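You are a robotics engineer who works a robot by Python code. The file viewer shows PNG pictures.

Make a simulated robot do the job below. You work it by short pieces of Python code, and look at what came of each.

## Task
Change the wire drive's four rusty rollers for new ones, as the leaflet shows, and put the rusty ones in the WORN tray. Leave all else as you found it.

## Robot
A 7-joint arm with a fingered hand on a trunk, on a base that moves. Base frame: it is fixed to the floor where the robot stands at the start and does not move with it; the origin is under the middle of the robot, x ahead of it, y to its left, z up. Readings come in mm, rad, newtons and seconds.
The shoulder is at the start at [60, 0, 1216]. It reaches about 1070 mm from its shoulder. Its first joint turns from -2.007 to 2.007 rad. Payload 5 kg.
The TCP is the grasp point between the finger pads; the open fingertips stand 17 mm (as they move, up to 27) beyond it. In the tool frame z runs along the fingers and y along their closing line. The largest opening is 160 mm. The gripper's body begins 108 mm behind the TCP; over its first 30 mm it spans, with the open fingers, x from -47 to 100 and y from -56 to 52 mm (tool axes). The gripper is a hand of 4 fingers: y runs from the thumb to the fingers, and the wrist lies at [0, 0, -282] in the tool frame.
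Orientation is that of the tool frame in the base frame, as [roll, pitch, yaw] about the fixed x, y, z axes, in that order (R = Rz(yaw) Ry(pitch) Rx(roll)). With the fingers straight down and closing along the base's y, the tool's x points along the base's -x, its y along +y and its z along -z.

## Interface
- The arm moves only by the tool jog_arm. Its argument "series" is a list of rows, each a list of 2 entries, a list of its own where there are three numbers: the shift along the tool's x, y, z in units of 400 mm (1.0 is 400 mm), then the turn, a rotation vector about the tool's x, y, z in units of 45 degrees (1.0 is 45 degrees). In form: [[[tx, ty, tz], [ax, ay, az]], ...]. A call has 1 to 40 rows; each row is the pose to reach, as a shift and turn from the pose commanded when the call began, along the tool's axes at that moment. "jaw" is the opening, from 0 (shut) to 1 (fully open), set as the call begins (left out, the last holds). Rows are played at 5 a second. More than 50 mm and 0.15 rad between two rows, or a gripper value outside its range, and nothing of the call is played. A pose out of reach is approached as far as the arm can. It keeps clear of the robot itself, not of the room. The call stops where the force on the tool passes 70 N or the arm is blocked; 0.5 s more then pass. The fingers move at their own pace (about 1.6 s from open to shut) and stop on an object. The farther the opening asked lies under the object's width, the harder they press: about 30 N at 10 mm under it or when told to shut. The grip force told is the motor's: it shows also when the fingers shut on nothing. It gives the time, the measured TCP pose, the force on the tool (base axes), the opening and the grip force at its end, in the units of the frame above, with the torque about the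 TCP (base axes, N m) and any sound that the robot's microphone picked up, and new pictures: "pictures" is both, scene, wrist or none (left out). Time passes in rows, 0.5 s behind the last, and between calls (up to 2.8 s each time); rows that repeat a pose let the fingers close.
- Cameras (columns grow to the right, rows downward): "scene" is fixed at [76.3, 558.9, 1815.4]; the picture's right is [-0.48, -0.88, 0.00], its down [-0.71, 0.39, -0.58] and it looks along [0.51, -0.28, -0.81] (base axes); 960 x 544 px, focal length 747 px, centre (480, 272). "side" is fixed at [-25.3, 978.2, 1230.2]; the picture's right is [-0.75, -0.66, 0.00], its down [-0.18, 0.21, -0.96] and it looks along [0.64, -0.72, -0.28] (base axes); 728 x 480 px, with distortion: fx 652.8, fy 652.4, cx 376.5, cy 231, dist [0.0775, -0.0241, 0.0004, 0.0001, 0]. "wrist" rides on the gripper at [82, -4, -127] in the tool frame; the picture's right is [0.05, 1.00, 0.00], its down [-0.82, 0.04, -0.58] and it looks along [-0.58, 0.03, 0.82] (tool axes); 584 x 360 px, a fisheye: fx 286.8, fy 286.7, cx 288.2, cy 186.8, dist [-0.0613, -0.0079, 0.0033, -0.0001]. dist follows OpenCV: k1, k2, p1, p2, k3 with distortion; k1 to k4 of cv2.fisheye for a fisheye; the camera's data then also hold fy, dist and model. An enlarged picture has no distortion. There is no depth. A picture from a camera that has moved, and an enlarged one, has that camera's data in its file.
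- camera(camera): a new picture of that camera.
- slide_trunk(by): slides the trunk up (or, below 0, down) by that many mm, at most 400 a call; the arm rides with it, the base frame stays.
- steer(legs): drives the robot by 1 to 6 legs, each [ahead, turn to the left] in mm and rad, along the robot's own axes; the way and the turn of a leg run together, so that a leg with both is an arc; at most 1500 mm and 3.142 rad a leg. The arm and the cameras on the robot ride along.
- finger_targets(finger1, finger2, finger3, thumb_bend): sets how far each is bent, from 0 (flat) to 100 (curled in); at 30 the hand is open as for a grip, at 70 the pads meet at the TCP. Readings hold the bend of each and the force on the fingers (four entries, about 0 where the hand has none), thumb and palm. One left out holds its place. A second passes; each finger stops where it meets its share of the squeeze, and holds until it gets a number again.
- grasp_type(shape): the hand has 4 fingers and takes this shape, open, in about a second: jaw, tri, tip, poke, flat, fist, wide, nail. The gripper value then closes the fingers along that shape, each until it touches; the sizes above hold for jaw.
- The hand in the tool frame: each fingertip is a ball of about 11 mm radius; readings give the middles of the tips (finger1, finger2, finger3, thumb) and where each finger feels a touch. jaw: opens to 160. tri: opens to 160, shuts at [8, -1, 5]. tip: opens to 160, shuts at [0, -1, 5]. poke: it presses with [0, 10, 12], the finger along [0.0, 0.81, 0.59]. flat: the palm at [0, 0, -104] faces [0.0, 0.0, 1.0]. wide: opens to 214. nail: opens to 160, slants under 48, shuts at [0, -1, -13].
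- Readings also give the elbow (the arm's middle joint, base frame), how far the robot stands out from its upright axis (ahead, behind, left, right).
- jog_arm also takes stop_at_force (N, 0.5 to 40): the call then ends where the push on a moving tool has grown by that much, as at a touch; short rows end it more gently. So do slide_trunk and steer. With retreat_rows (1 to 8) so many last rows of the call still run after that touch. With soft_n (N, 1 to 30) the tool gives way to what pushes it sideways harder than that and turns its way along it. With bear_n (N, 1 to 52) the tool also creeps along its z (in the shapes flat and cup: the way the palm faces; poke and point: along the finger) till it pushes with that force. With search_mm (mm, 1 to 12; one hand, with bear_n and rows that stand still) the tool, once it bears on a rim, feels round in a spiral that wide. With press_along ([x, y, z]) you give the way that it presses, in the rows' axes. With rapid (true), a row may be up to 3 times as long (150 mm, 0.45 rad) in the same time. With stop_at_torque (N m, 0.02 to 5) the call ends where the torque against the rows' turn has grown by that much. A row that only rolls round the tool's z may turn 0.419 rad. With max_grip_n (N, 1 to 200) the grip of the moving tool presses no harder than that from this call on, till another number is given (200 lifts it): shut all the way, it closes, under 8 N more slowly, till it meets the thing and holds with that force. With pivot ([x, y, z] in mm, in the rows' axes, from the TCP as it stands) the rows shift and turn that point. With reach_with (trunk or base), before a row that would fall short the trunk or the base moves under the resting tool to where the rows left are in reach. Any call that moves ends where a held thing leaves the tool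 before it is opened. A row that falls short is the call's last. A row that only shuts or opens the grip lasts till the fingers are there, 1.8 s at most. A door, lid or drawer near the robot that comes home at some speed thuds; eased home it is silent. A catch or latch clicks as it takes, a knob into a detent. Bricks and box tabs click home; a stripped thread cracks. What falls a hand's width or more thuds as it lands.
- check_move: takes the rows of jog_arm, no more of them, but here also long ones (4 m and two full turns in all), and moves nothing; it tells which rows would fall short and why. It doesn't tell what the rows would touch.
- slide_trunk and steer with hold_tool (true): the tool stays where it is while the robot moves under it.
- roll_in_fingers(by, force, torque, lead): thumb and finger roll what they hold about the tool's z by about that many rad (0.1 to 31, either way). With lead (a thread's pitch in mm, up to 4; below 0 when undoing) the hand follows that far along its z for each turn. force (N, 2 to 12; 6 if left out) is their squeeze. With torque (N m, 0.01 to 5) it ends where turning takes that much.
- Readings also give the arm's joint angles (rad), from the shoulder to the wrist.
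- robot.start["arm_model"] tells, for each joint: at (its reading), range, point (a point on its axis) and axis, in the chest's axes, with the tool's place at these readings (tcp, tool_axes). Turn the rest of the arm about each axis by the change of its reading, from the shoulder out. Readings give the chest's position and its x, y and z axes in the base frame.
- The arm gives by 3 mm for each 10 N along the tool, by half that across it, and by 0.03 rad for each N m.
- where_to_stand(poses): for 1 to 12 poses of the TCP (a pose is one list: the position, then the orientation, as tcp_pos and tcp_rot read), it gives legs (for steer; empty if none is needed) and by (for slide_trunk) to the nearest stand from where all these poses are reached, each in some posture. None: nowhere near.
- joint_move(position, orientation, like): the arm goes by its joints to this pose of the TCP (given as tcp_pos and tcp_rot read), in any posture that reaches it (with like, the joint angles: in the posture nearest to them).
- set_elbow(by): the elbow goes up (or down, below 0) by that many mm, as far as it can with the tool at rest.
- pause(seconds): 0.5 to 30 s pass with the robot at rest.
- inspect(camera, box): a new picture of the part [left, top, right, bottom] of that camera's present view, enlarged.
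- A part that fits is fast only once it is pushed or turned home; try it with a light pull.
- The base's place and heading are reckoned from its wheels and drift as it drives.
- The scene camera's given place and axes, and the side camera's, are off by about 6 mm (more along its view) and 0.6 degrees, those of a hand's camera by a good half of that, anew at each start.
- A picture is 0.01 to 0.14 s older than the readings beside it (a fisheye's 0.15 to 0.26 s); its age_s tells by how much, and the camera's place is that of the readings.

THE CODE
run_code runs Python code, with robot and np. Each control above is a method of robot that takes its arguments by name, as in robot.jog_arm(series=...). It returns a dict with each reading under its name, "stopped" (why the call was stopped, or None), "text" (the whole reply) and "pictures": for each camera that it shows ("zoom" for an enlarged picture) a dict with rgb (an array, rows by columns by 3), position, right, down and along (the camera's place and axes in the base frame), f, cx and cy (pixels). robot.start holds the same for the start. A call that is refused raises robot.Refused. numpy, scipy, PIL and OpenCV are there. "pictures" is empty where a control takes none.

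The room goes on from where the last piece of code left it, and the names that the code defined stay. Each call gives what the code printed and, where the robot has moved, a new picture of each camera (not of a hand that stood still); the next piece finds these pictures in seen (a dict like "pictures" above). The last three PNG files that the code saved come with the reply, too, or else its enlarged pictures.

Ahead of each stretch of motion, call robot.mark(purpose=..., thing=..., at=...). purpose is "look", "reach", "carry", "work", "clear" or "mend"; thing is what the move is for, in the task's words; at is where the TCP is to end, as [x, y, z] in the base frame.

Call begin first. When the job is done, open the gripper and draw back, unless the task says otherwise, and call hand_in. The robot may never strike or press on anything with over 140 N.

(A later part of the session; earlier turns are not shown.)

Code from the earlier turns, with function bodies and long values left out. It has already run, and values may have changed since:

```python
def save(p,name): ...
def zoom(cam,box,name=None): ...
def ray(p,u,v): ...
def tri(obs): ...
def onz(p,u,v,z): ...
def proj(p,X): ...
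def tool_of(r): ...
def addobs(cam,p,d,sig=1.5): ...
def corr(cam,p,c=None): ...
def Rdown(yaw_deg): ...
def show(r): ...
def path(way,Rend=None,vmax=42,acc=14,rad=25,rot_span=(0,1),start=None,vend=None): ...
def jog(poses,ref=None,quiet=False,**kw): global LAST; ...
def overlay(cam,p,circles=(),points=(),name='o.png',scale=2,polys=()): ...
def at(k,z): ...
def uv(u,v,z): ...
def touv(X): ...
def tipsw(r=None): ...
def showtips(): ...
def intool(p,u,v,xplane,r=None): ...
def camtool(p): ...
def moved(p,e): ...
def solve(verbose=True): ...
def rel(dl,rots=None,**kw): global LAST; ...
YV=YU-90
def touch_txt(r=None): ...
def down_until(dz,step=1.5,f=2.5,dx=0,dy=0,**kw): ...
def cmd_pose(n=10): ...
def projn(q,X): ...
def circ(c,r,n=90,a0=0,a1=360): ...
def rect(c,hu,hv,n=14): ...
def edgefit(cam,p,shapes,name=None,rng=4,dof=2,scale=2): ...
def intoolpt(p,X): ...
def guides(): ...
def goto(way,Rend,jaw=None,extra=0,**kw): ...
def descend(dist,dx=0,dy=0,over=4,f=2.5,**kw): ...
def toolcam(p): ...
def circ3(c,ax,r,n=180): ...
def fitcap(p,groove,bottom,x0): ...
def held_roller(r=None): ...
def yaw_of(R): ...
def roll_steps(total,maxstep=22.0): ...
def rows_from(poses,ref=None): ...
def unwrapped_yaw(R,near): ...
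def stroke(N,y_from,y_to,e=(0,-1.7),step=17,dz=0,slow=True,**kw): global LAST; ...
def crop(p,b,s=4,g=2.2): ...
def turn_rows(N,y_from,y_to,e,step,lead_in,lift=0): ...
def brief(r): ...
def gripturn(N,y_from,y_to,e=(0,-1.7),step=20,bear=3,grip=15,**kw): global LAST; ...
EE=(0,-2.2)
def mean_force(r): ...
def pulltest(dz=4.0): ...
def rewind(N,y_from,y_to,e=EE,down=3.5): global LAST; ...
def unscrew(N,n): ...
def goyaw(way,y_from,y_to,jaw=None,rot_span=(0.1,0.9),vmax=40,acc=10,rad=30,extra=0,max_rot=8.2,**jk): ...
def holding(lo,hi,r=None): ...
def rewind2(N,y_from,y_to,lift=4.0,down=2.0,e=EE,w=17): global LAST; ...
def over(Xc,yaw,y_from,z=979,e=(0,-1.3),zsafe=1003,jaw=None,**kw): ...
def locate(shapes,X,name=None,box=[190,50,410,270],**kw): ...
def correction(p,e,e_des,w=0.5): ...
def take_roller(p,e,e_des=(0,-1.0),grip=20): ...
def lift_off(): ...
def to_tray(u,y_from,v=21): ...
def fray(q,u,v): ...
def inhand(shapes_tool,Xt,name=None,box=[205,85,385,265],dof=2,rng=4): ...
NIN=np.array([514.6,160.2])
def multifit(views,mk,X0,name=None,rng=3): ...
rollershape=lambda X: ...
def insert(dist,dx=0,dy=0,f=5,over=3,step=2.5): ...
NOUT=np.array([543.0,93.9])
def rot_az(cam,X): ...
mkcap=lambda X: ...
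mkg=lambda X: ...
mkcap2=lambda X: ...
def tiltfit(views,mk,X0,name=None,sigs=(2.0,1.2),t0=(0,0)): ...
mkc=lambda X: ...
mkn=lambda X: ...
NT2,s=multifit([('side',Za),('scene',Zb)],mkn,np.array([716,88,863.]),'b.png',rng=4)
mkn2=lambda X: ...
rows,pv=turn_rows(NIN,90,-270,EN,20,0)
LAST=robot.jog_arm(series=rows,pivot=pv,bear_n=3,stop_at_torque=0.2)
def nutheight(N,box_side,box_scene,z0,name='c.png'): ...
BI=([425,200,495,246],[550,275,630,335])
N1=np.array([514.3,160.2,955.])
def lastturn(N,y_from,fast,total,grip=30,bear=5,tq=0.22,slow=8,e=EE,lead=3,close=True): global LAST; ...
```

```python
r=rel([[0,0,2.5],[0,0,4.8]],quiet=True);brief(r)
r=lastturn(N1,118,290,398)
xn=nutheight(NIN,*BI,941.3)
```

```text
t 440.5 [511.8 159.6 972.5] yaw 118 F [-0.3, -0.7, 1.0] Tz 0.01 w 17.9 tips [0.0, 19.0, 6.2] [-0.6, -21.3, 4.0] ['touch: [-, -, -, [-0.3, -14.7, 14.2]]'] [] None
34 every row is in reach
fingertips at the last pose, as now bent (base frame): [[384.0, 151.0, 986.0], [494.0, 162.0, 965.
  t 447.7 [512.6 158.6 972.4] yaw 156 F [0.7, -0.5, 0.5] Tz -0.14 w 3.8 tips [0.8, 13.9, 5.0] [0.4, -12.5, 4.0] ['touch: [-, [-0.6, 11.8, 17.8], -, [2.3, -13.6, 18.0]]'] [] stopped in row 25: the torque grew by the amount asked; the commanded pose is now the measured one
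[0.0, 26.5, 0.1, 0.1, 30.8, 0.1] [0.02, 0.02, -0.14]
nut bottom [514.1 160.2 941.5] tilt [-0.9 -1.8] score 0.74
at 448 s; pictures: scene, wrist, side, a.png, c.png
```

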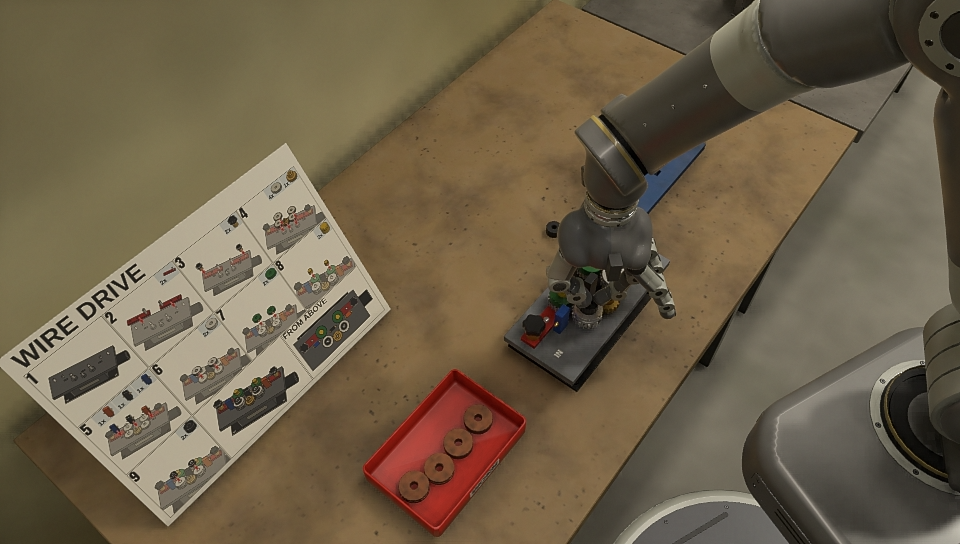

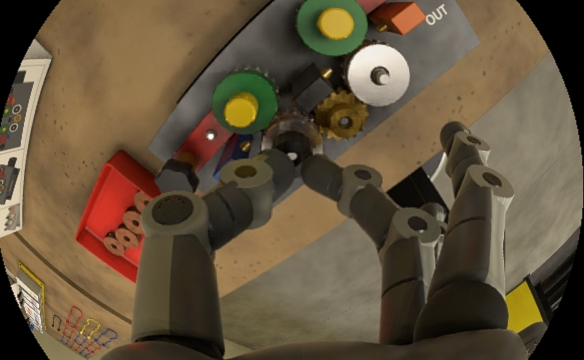

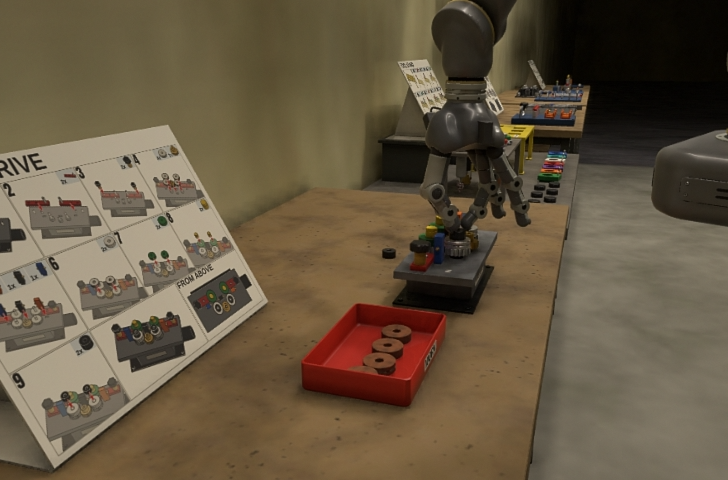

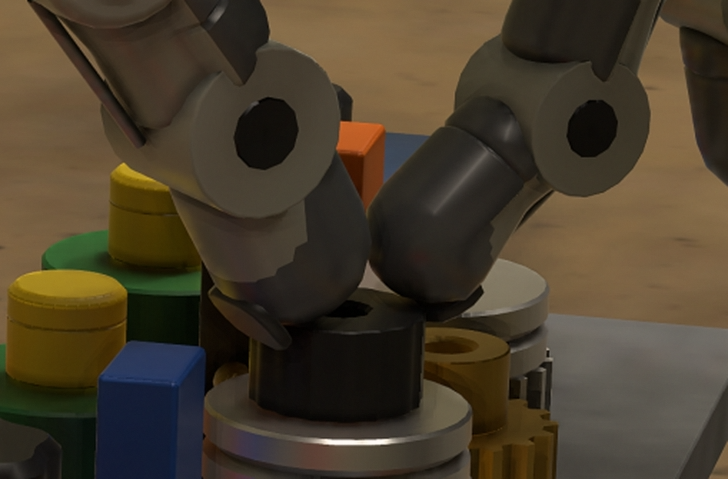

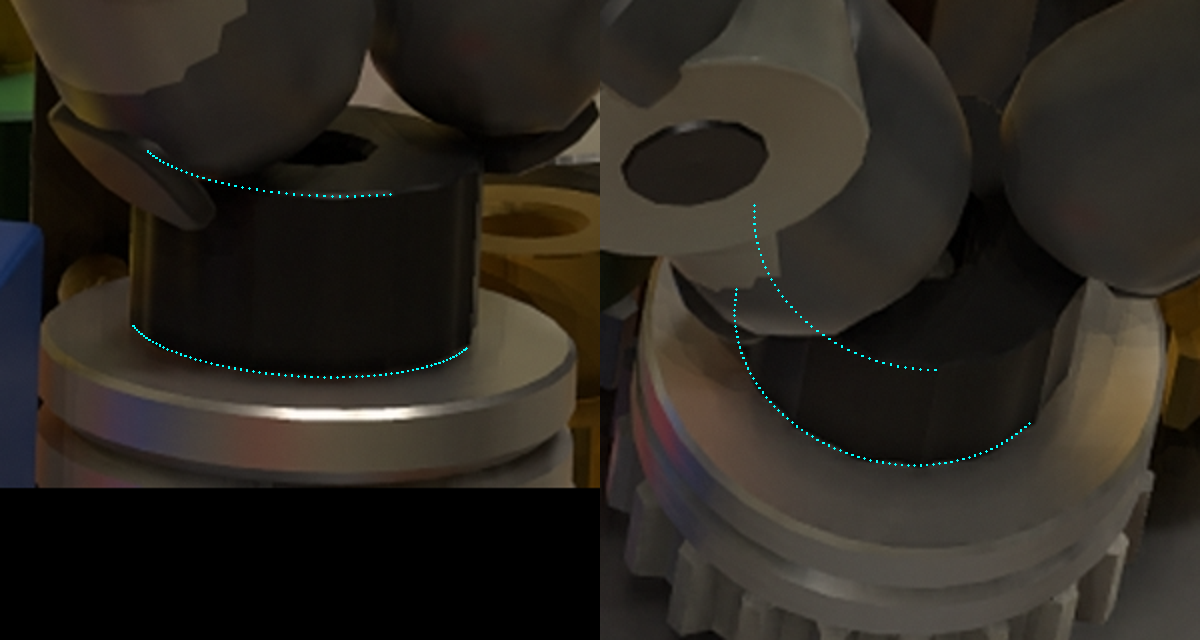

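```python
rows=[[[0.,0.,0.],[0.,0.,a/45]] for a in (2,4,6,8,10,12,14)]
LAST=robot.jog_arm(series=rows,pivot=[0.,-2.2,0.],bear_n=5,stop_at_torque=0.13);brief(LAST);print(LAST['finger forces'],LAST['ft_torque'],LAST['tcp_rot'])
Za=zoom('side',BI[0],'a.png')
```

```text
t 448.6 [512.6 158.6 972.4] yaw 155 F [0.7, -0.3, 0.3] Tz -0.15 w 3.8 tips [0.8, 13.9, 5.0] [0.4, -12.5, 4.0] ['touch: [-, [-1.6, 11.7, 18.5], -, [3.6, -14.4, 17.8]]'] [] stopped in row 2: the torque grew by the amount asked; the commanded pose is now the measured one
[0.1, 26.0, 0.0, 0.0, 30.0, 0.0] [0.01, 0.0, -0.15] [-3.133, 0.001, -0.436]
at 449 s; pictures: scene, wrist, side, a.png
```

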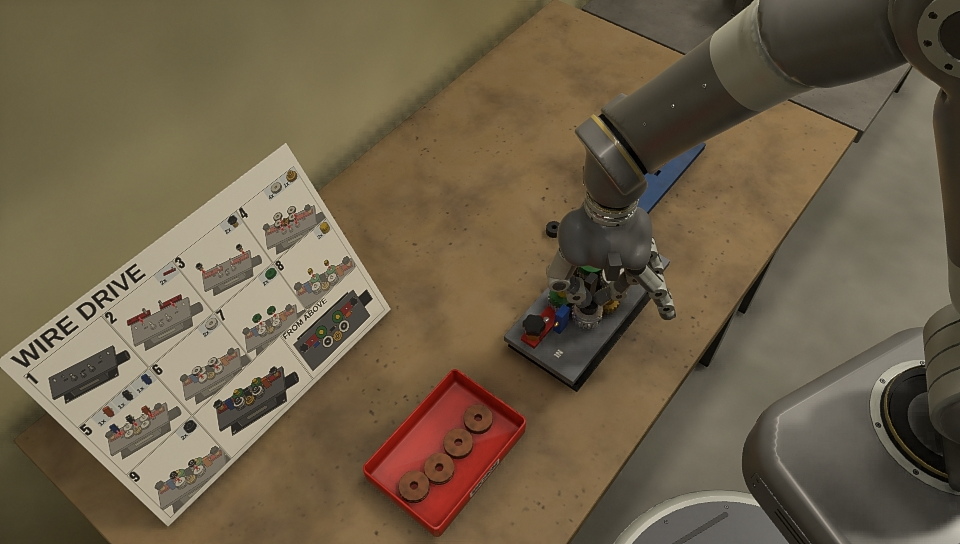

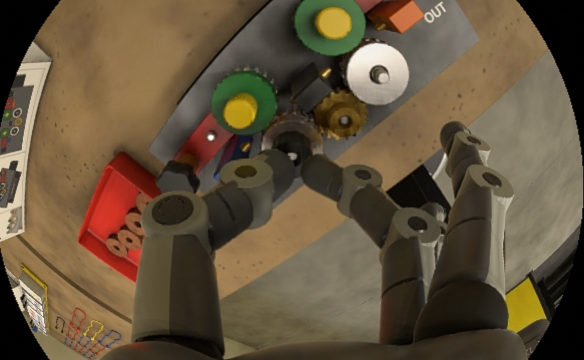

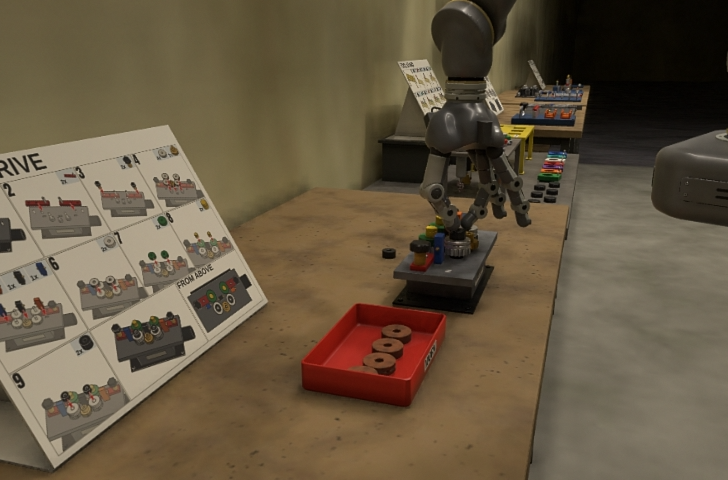

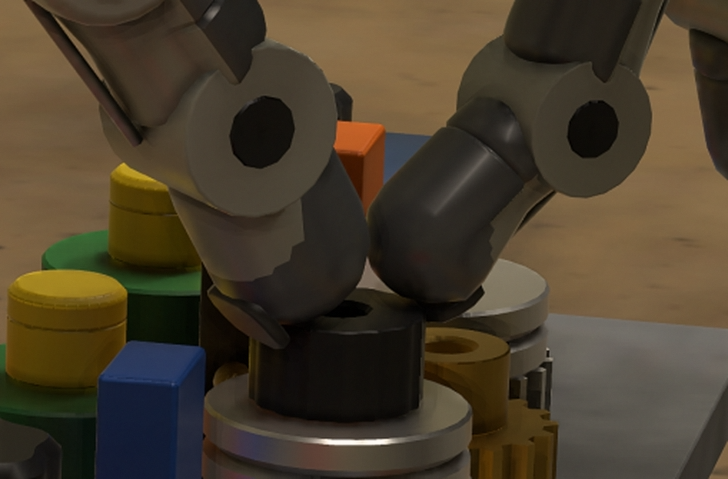

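```python
robot.mark(purpose='clear',thing='first black nut',at=[512.6,158.6,976])
r=rel([[0,0,-1],[0,0,-2.5],[0,0,-4]],jaw=16/160,max_grip_n=15,quiet=True);brief(r)
X=np.r_[NT2[:2]+[2,0],892]-Rdown(YV)@np.array([0,-1.0,0])
robot.mark(purpose='reach',thing='second black nut',at=[float(a) for a in X])
P=cmd_pose()[0]
r=goyaw([[P[0],P[1],1003],[X[0],X[1],1003],X],-205,YV,quiet=True,rot_span=(0.05,0.66));brief(r)
e,s,p=locate([circ(NT2+[2,0,0],12.7),circ(NT2+[2,0,0],5.2,40)],NT2+[2,0,0],'a.png',box=[220,70,380,230],dof=3)
d,dz=correction(p,e,(0,-1.0))
Za=zoom('side',[355,225,425,271],'b.png');Zb=zoom('scene',[550,275,630,335],'c.png')
```

```text
t 449.6 [513.6 160.1 976.4] yaw 155 F [0.0, 0.2, -0.6] Tz 0.04 w 16.5 tips [0.0, 19.3, 6.1] [-0.3, -20.8, 4.1] [] [] None
rows 25
  t 454.9 [716.3  86.4 890.7] yaw -67 F [0.3, -0.2, -0.4] Tz 0.01 w 16.4 tips [-0.1, 18.3, 6.9] [-0.3, -20.8, 4.1] [] [] None
  d [-0.4 -0.6 -3.3] score 0.82 in tool [ 0.1 -1.8 31.3] world [714.9  85.  858.7]
  meas [ 0.1 -1.8 31.3] cmd [-0.2 -1.9 33. ] corr [-0.  -0.8]
at 455 s; pictures: scene, wrist, side, a.png, b.png, c.png
```

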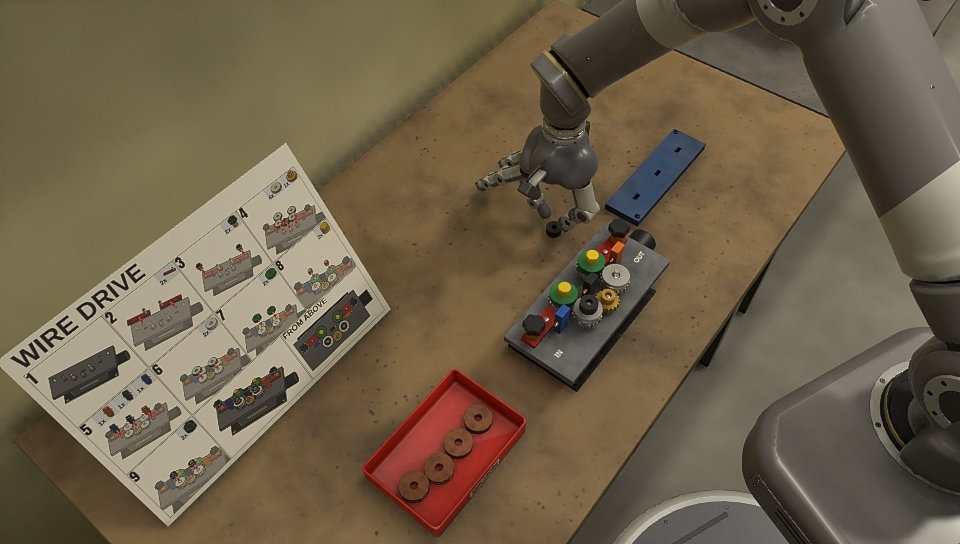

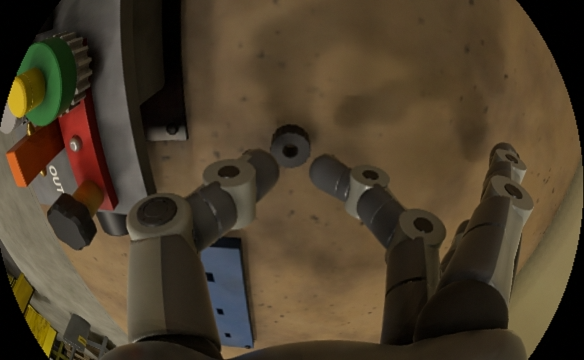

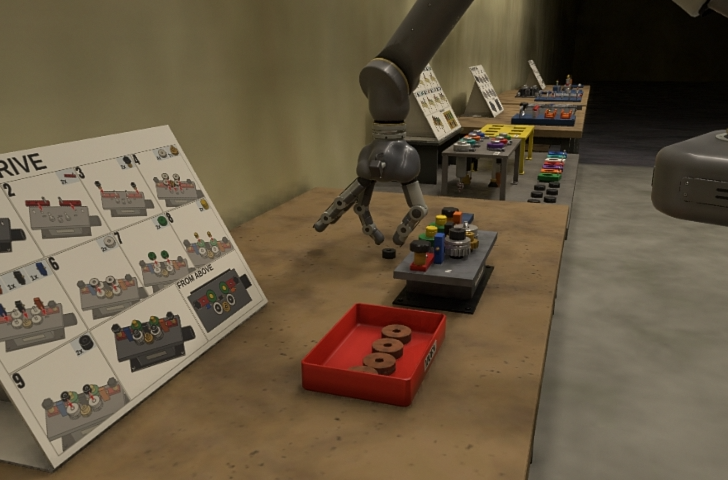

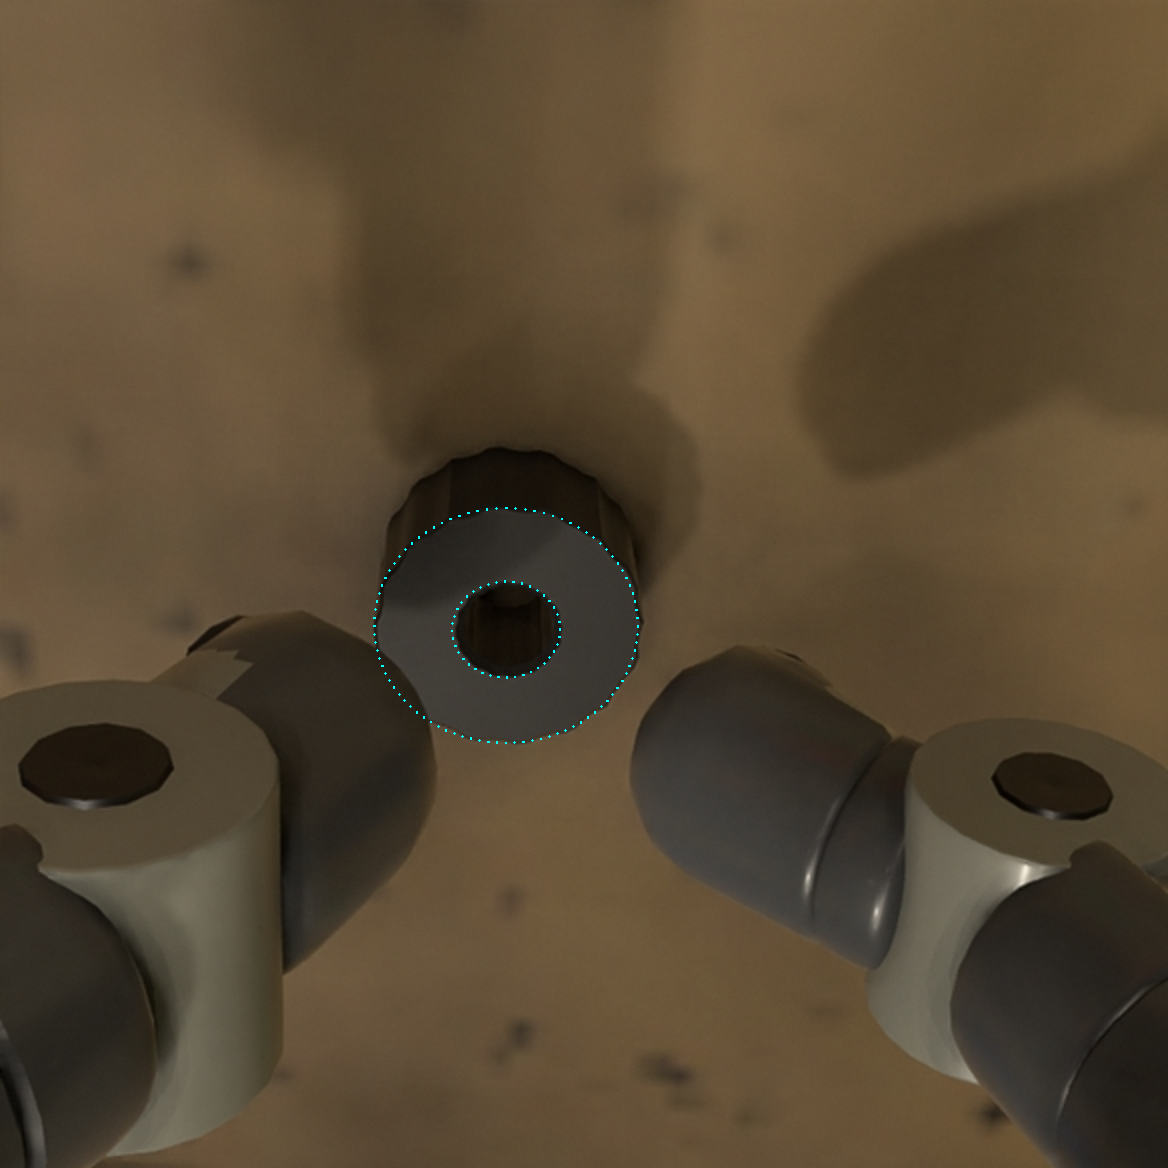

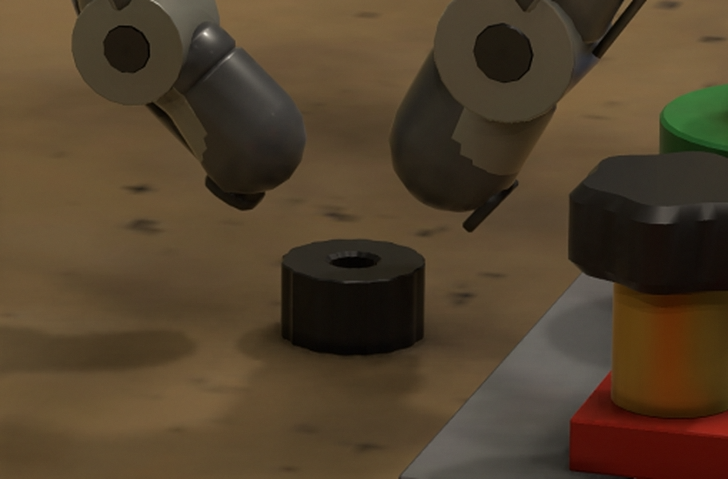

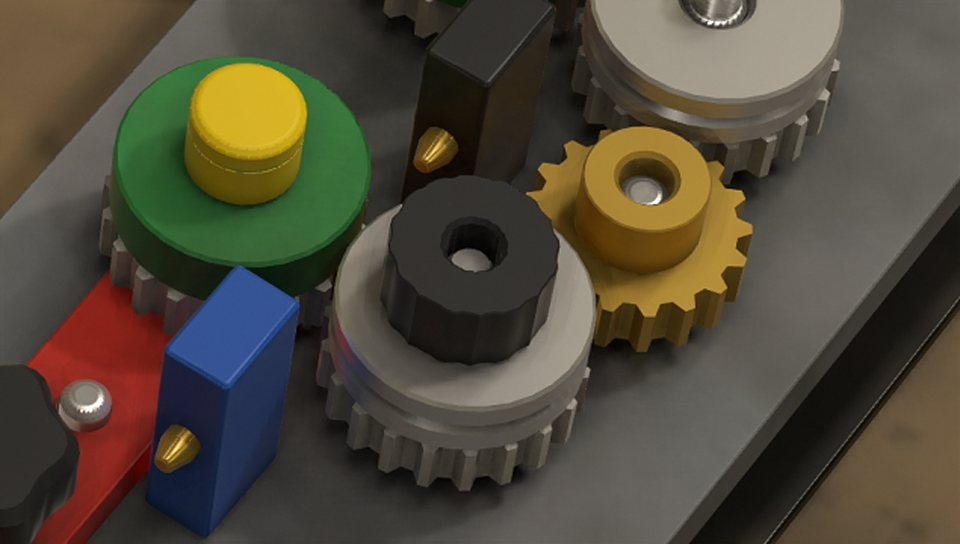

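```python
robot.mark(purpose='reach',thing='second black nut',at=[716,85,877])
r=descend(16.5,-0.9,-0.7,over=3,f=2.5,quiet=True);brief(r)
Xw=NT2+[1.5,-0.7,0]
e,s,p=locate([circ(Xw,12.7,40,YV+180-50,YV+180+50),circ(Xw,12.7,40,YV-50,YV+50),circ(Xw,5.2,40)],Xw,'a.png',box=[220,80,380,240],dof=3)
```

```text
t 456.8 [715.8  84.4 876.9] yaw -67 F [-0.6, -0.6, 2.2] Tz 0.01 w 15.4 tips [-0.1, 18.3, 6.9] [-0.3, -20.8, 4.1] ['touch: [-, [2.3, 12.5, 12.5], -, [1.1, -14.0, 13.0]]'] [] stopped in row 7: the force on the tool changed by as much as was asked; the commanded pose now lies on the row's line, as far along as the tool got
  d [1.3 1.6 0.3] score 0.84 in tool [ 1.5 -0.8 14.3] world [716.2  86.5 862.3]
at 457 s; pictures: scene, wrist, side, a.png
```

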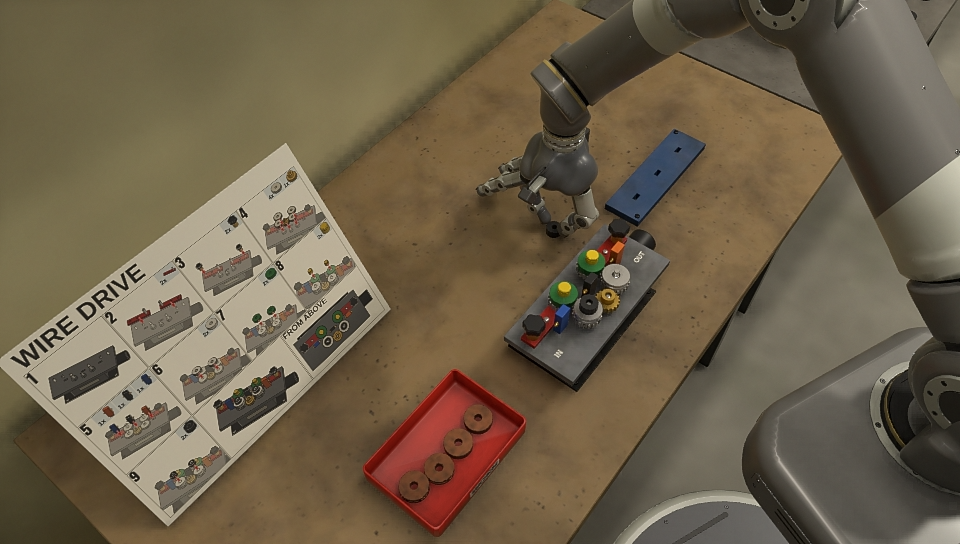

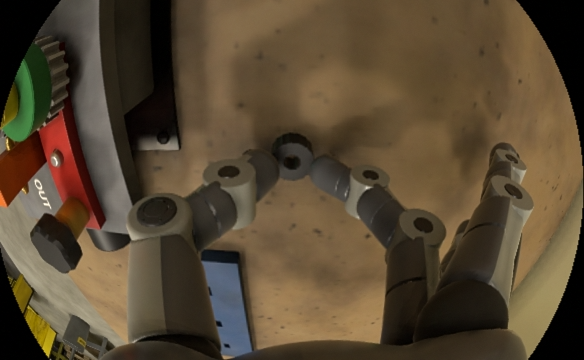

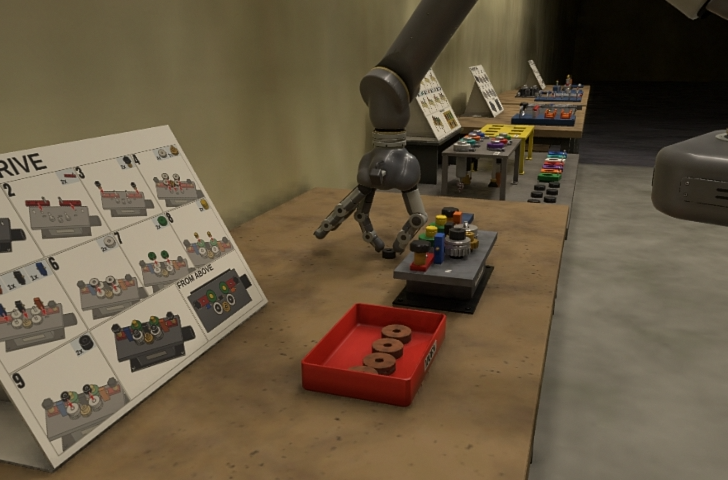

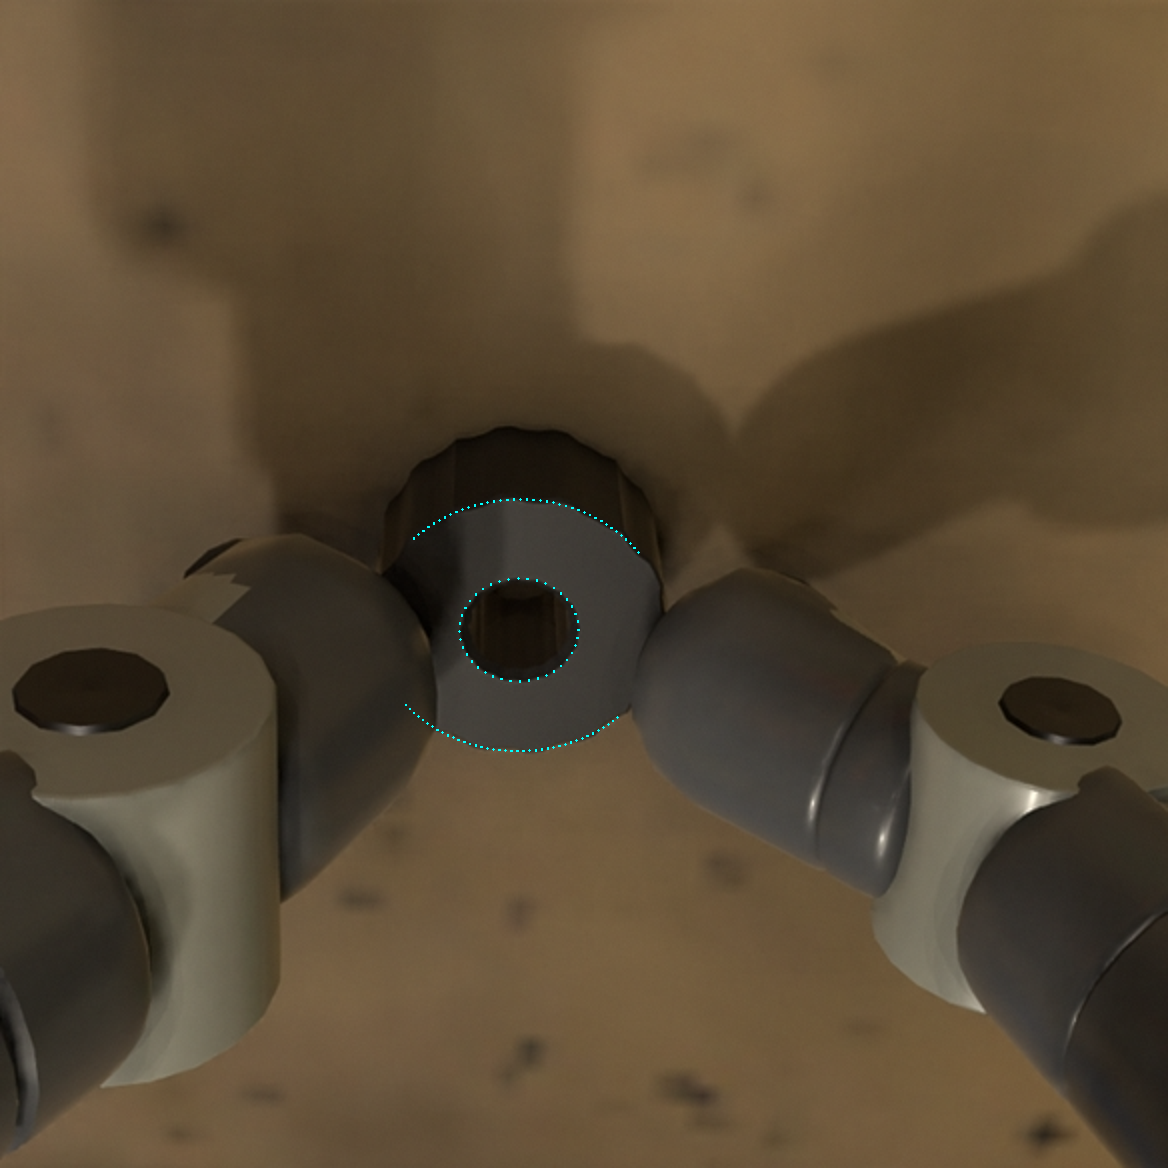

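```python
robot.mark(purpose='work',thing='second black nut: grip',at=[715.5,85,879])
r=rel([[0.8,0,0]]*6,jaw=0,max_grip_n=15,bear_n=3,quiet=True);brief(r);print(r['finger forces'],holding(22,30))
assert holding(22,30)
robot.mark(purpose='carry',thing='second black nut to the OUT stud',at=[541,95,987])
r=rel([[0,0,-3],[0,0,-9],[0,0,-17]],quiet=True);brief(r);print(r['finger forces'])
p=zoom('wrist',[220,80,380,240],'a.png');Za=zoom('side',[355,220,425,266],'b.png')
```

```text
t 458.5 [715.   86.4 878.6] yaw -67 F [1.3, -0.3, 3.7] Tz 0.0 w 11.7 tips [-0.2, 12.3, 4.9] [0.0, -14.5, 2.4] ['touch: [-, [1.8, 9.4, 15.4], -, [-0.1, -16.2, 15.6]]'] [] None
[0.0, 8.4, 0.0, 0.1, 9.0, 0.1] True
  t 459.5 [715.5  85.1 896.9] yaw -67 F [0.6, -1.0, -0.5] Tz -0.02 w 11.3 tips [-0.2, 12.3, 4.9] [0.0, -14.5, 2.4] ['touch: [-, [1.3, 9.1, 16.5], -, [1.5, -16.9, 17.1]]'] [] None
[0.0, 8.9, 0.1, 0.1, 9.8, 0.0]
at 460 s; pictures: scene, wrist, side, a.png, b.png
```

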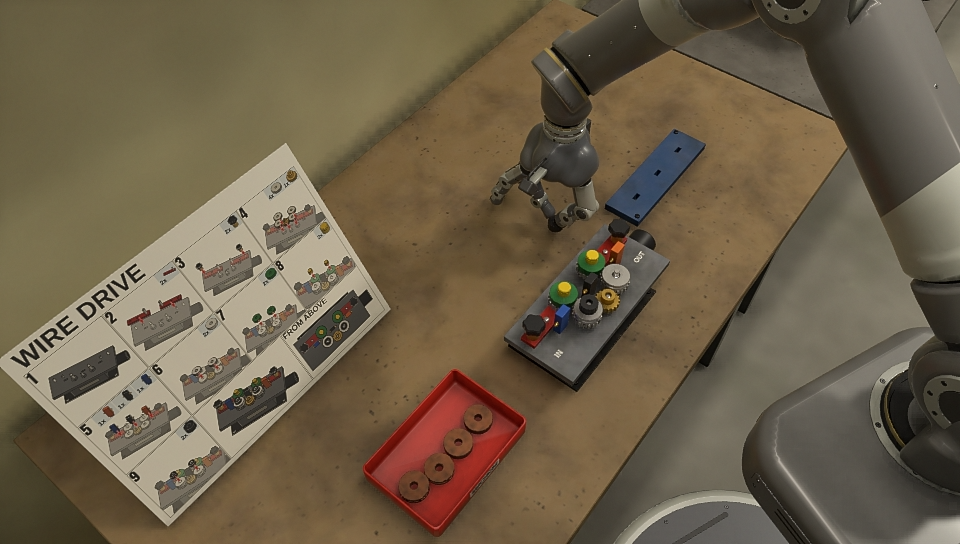

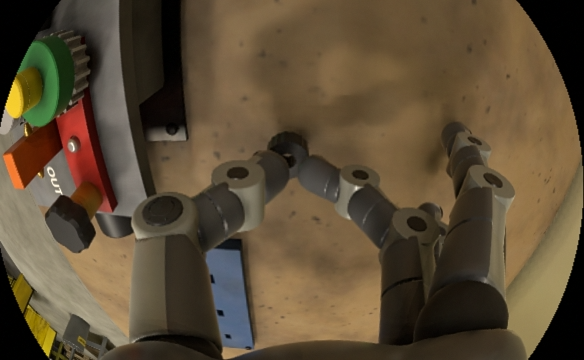

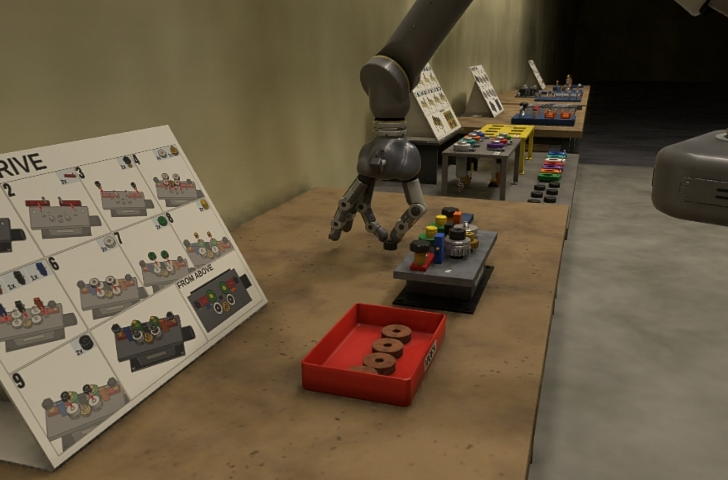

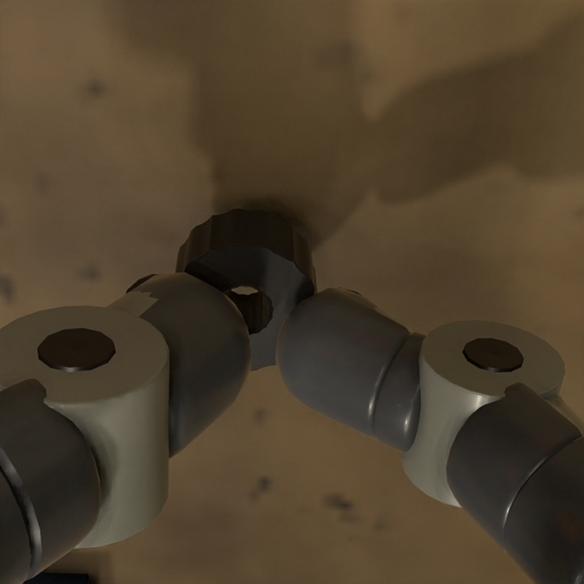

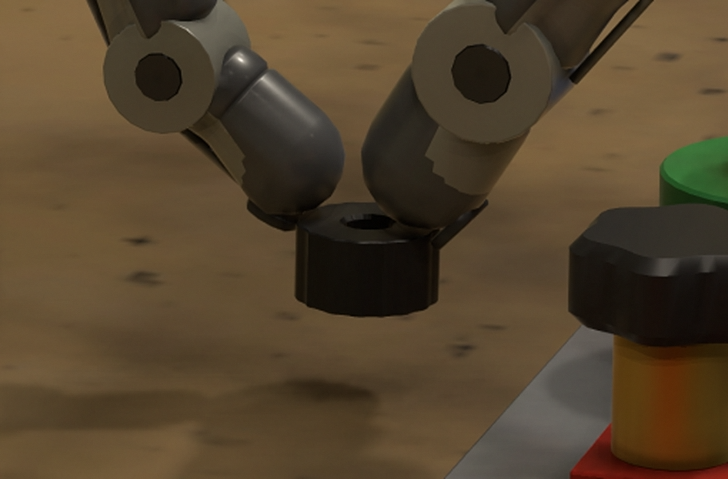

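```python
X=np.r_[NOUT[:2]-[0.4,0],986.5]-Rdown(90)@np.array([1.3,-3.2,0])
robot.mark(purpose='carry',thing='second black nut to the OUT stud',at=[float(a) for a in X])
P=cmd_pose()[0]
r=goyaw([[P[0],P[1],1005],[X[0],X[1],1005],X],YV,90,quiet=True,rot_span=(0.3,0.96),vmax=32,acc=7);brief(r);print(r['finger forces'],[l for l in r['text'].split('\n') if 'joints allow' in l])
BO=([433,192,503,238],[578,240,658,300])
Za=zoom('side',BO[0],'a.png');Zb=zoom('scene',BO[1],'b.png')
xn,tn,s=tiltfit([('side',Za),('scene',Zb)],mkn2,np.array([NOUT[0],NOUT[1],955.5]),'c.png');print(xn,tn,s)
c=cmd_pose();print(c[0],c[1].T@(np.r_[NOUT[:2]-[0.5,0],xn[2]]-xn), c[1].T@np.r_[tn,0], c[1].T@(xn-c[0]))
```

```text
rows 27
  t 465.2 [541.1  95.3 986.4] yaw 90 F [-0.1, -0.6, 0.6] Tz -0.01 w 11.3 tips [-0.2, 12.3, 4.9] [0.0, -14.5, 2.4] ['touch: [-, [2.0, 9.1, 15.6], -, [0.1, -16.9, 17.1]]'] [] None
[0.0, 8.9, 0.0, 0.0, 9.4, 0.1] ["joints allow a turn about the tool's z of: [6.283, -0.524]"]
[543.   93.6 955.9] [-2.9  0.8] 0.8511368716716721
[539.7  95.  986.7] [-0.3  0.5 -0. ] [-0.8  2.9 -0. ] [ 1.4 -3.2 30.7]
at 465 s; pictures: scene, wrist, side, a.png, b.png, c.png
```

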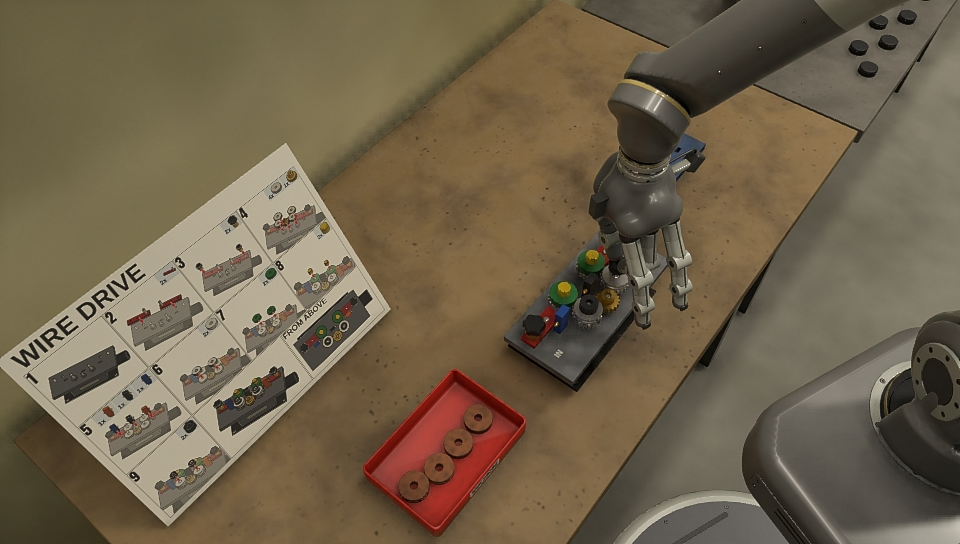

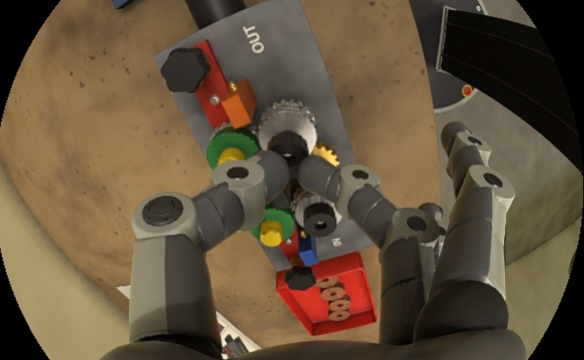

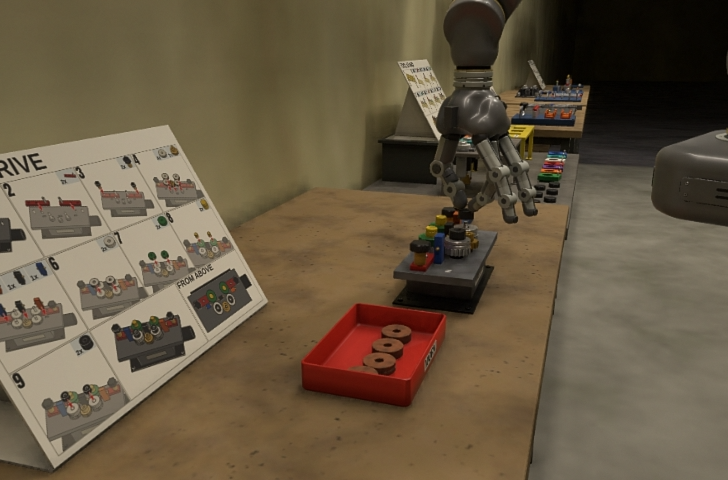

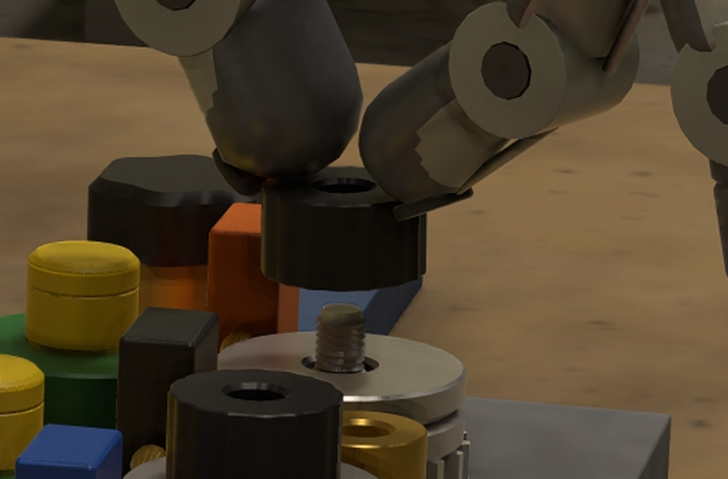

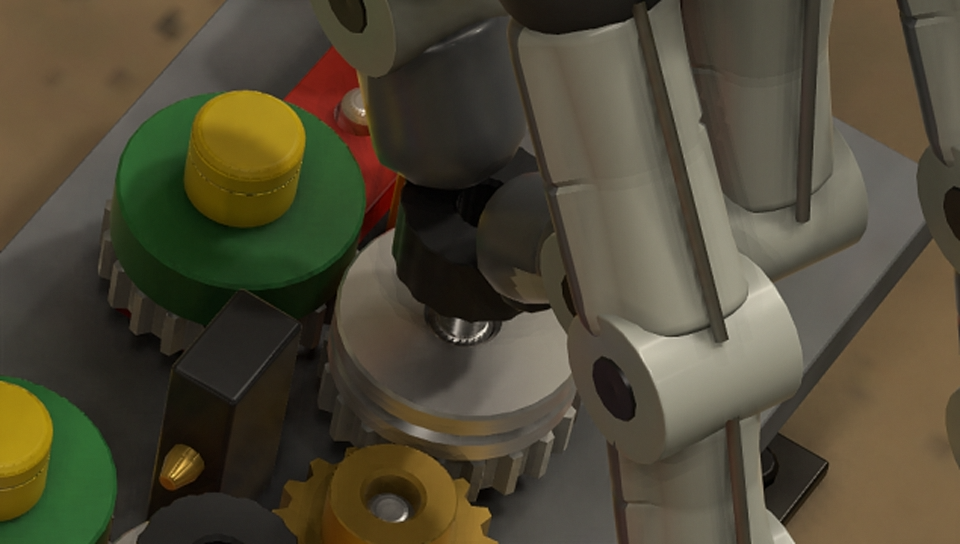

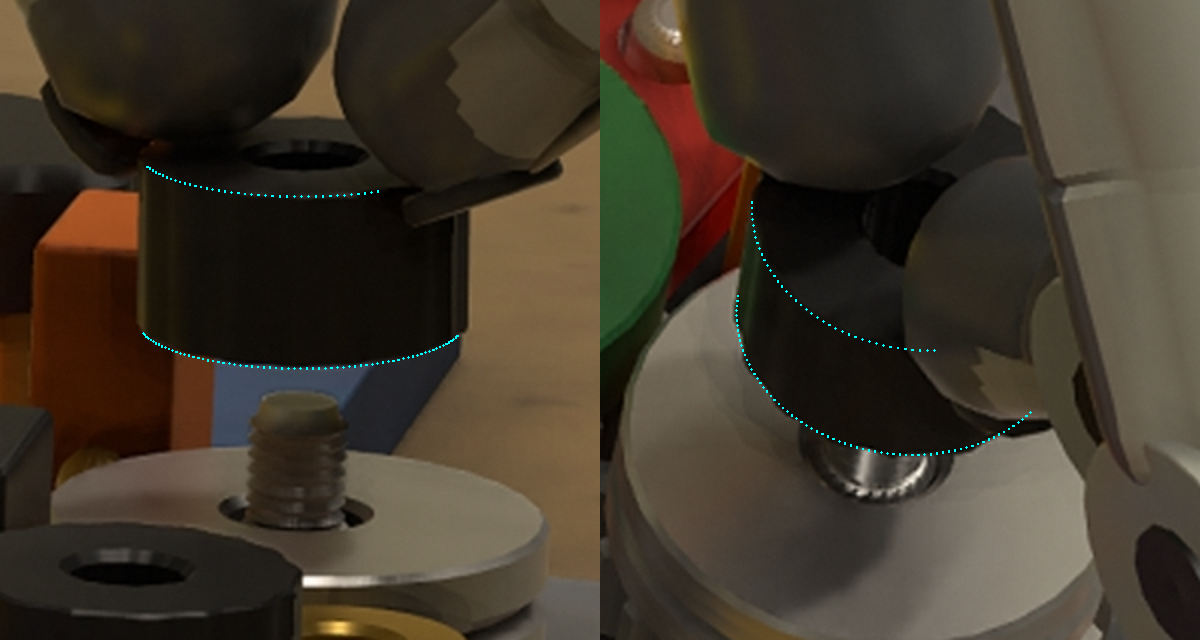

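```python
robot.mark(purpose='carry',thing='second black nut onto the OUT stud',at=[539.5,95.5,977])
r=rel([[-0.4,0.2,1.2],[-0.6,0.3,2.6]]+[[-0.6,0.3,z] for z in (4.2,5.8,7.2,8.6,10,11.4,12.8)],stop_at_force=3,quiet=True);brief(r);print(r['finger forces'])
xn=nutheight(NOUT,*BO,LAST['tcp_pos'][2]-30.5)
c=cmd_pose();print(c[0],c[1].T@(xn-c[0]))
```

```text
t 467.4 [539.9  95.1 977.1] yaw 90 F [0.0, -0.4, 0.0] Tz -0.06 w 11.0 tips [0.0, 10.0, 3.2] [0.0, -14.5, 2.4] ['touch: [-, [1.3, 8.0, 16.0], -, [2.6, -16.4, 16.3]]'] [] stopped in row 9: the force on the tool changed by as much as was asked; the commanded pose now lies on the row's line, as far along as the tool got
[0.0, 8.7, 0.1, 0.0, 8.5, 0.0]
nut bottom [542.8  93.6 946. ] tilt [-0.8  0.1] score 0.75
[539.2  96.  976.7] [ 2.4 -3.6 30.7]
at 467 s; pictures: scene, wrist, side, a.png, c.png
```

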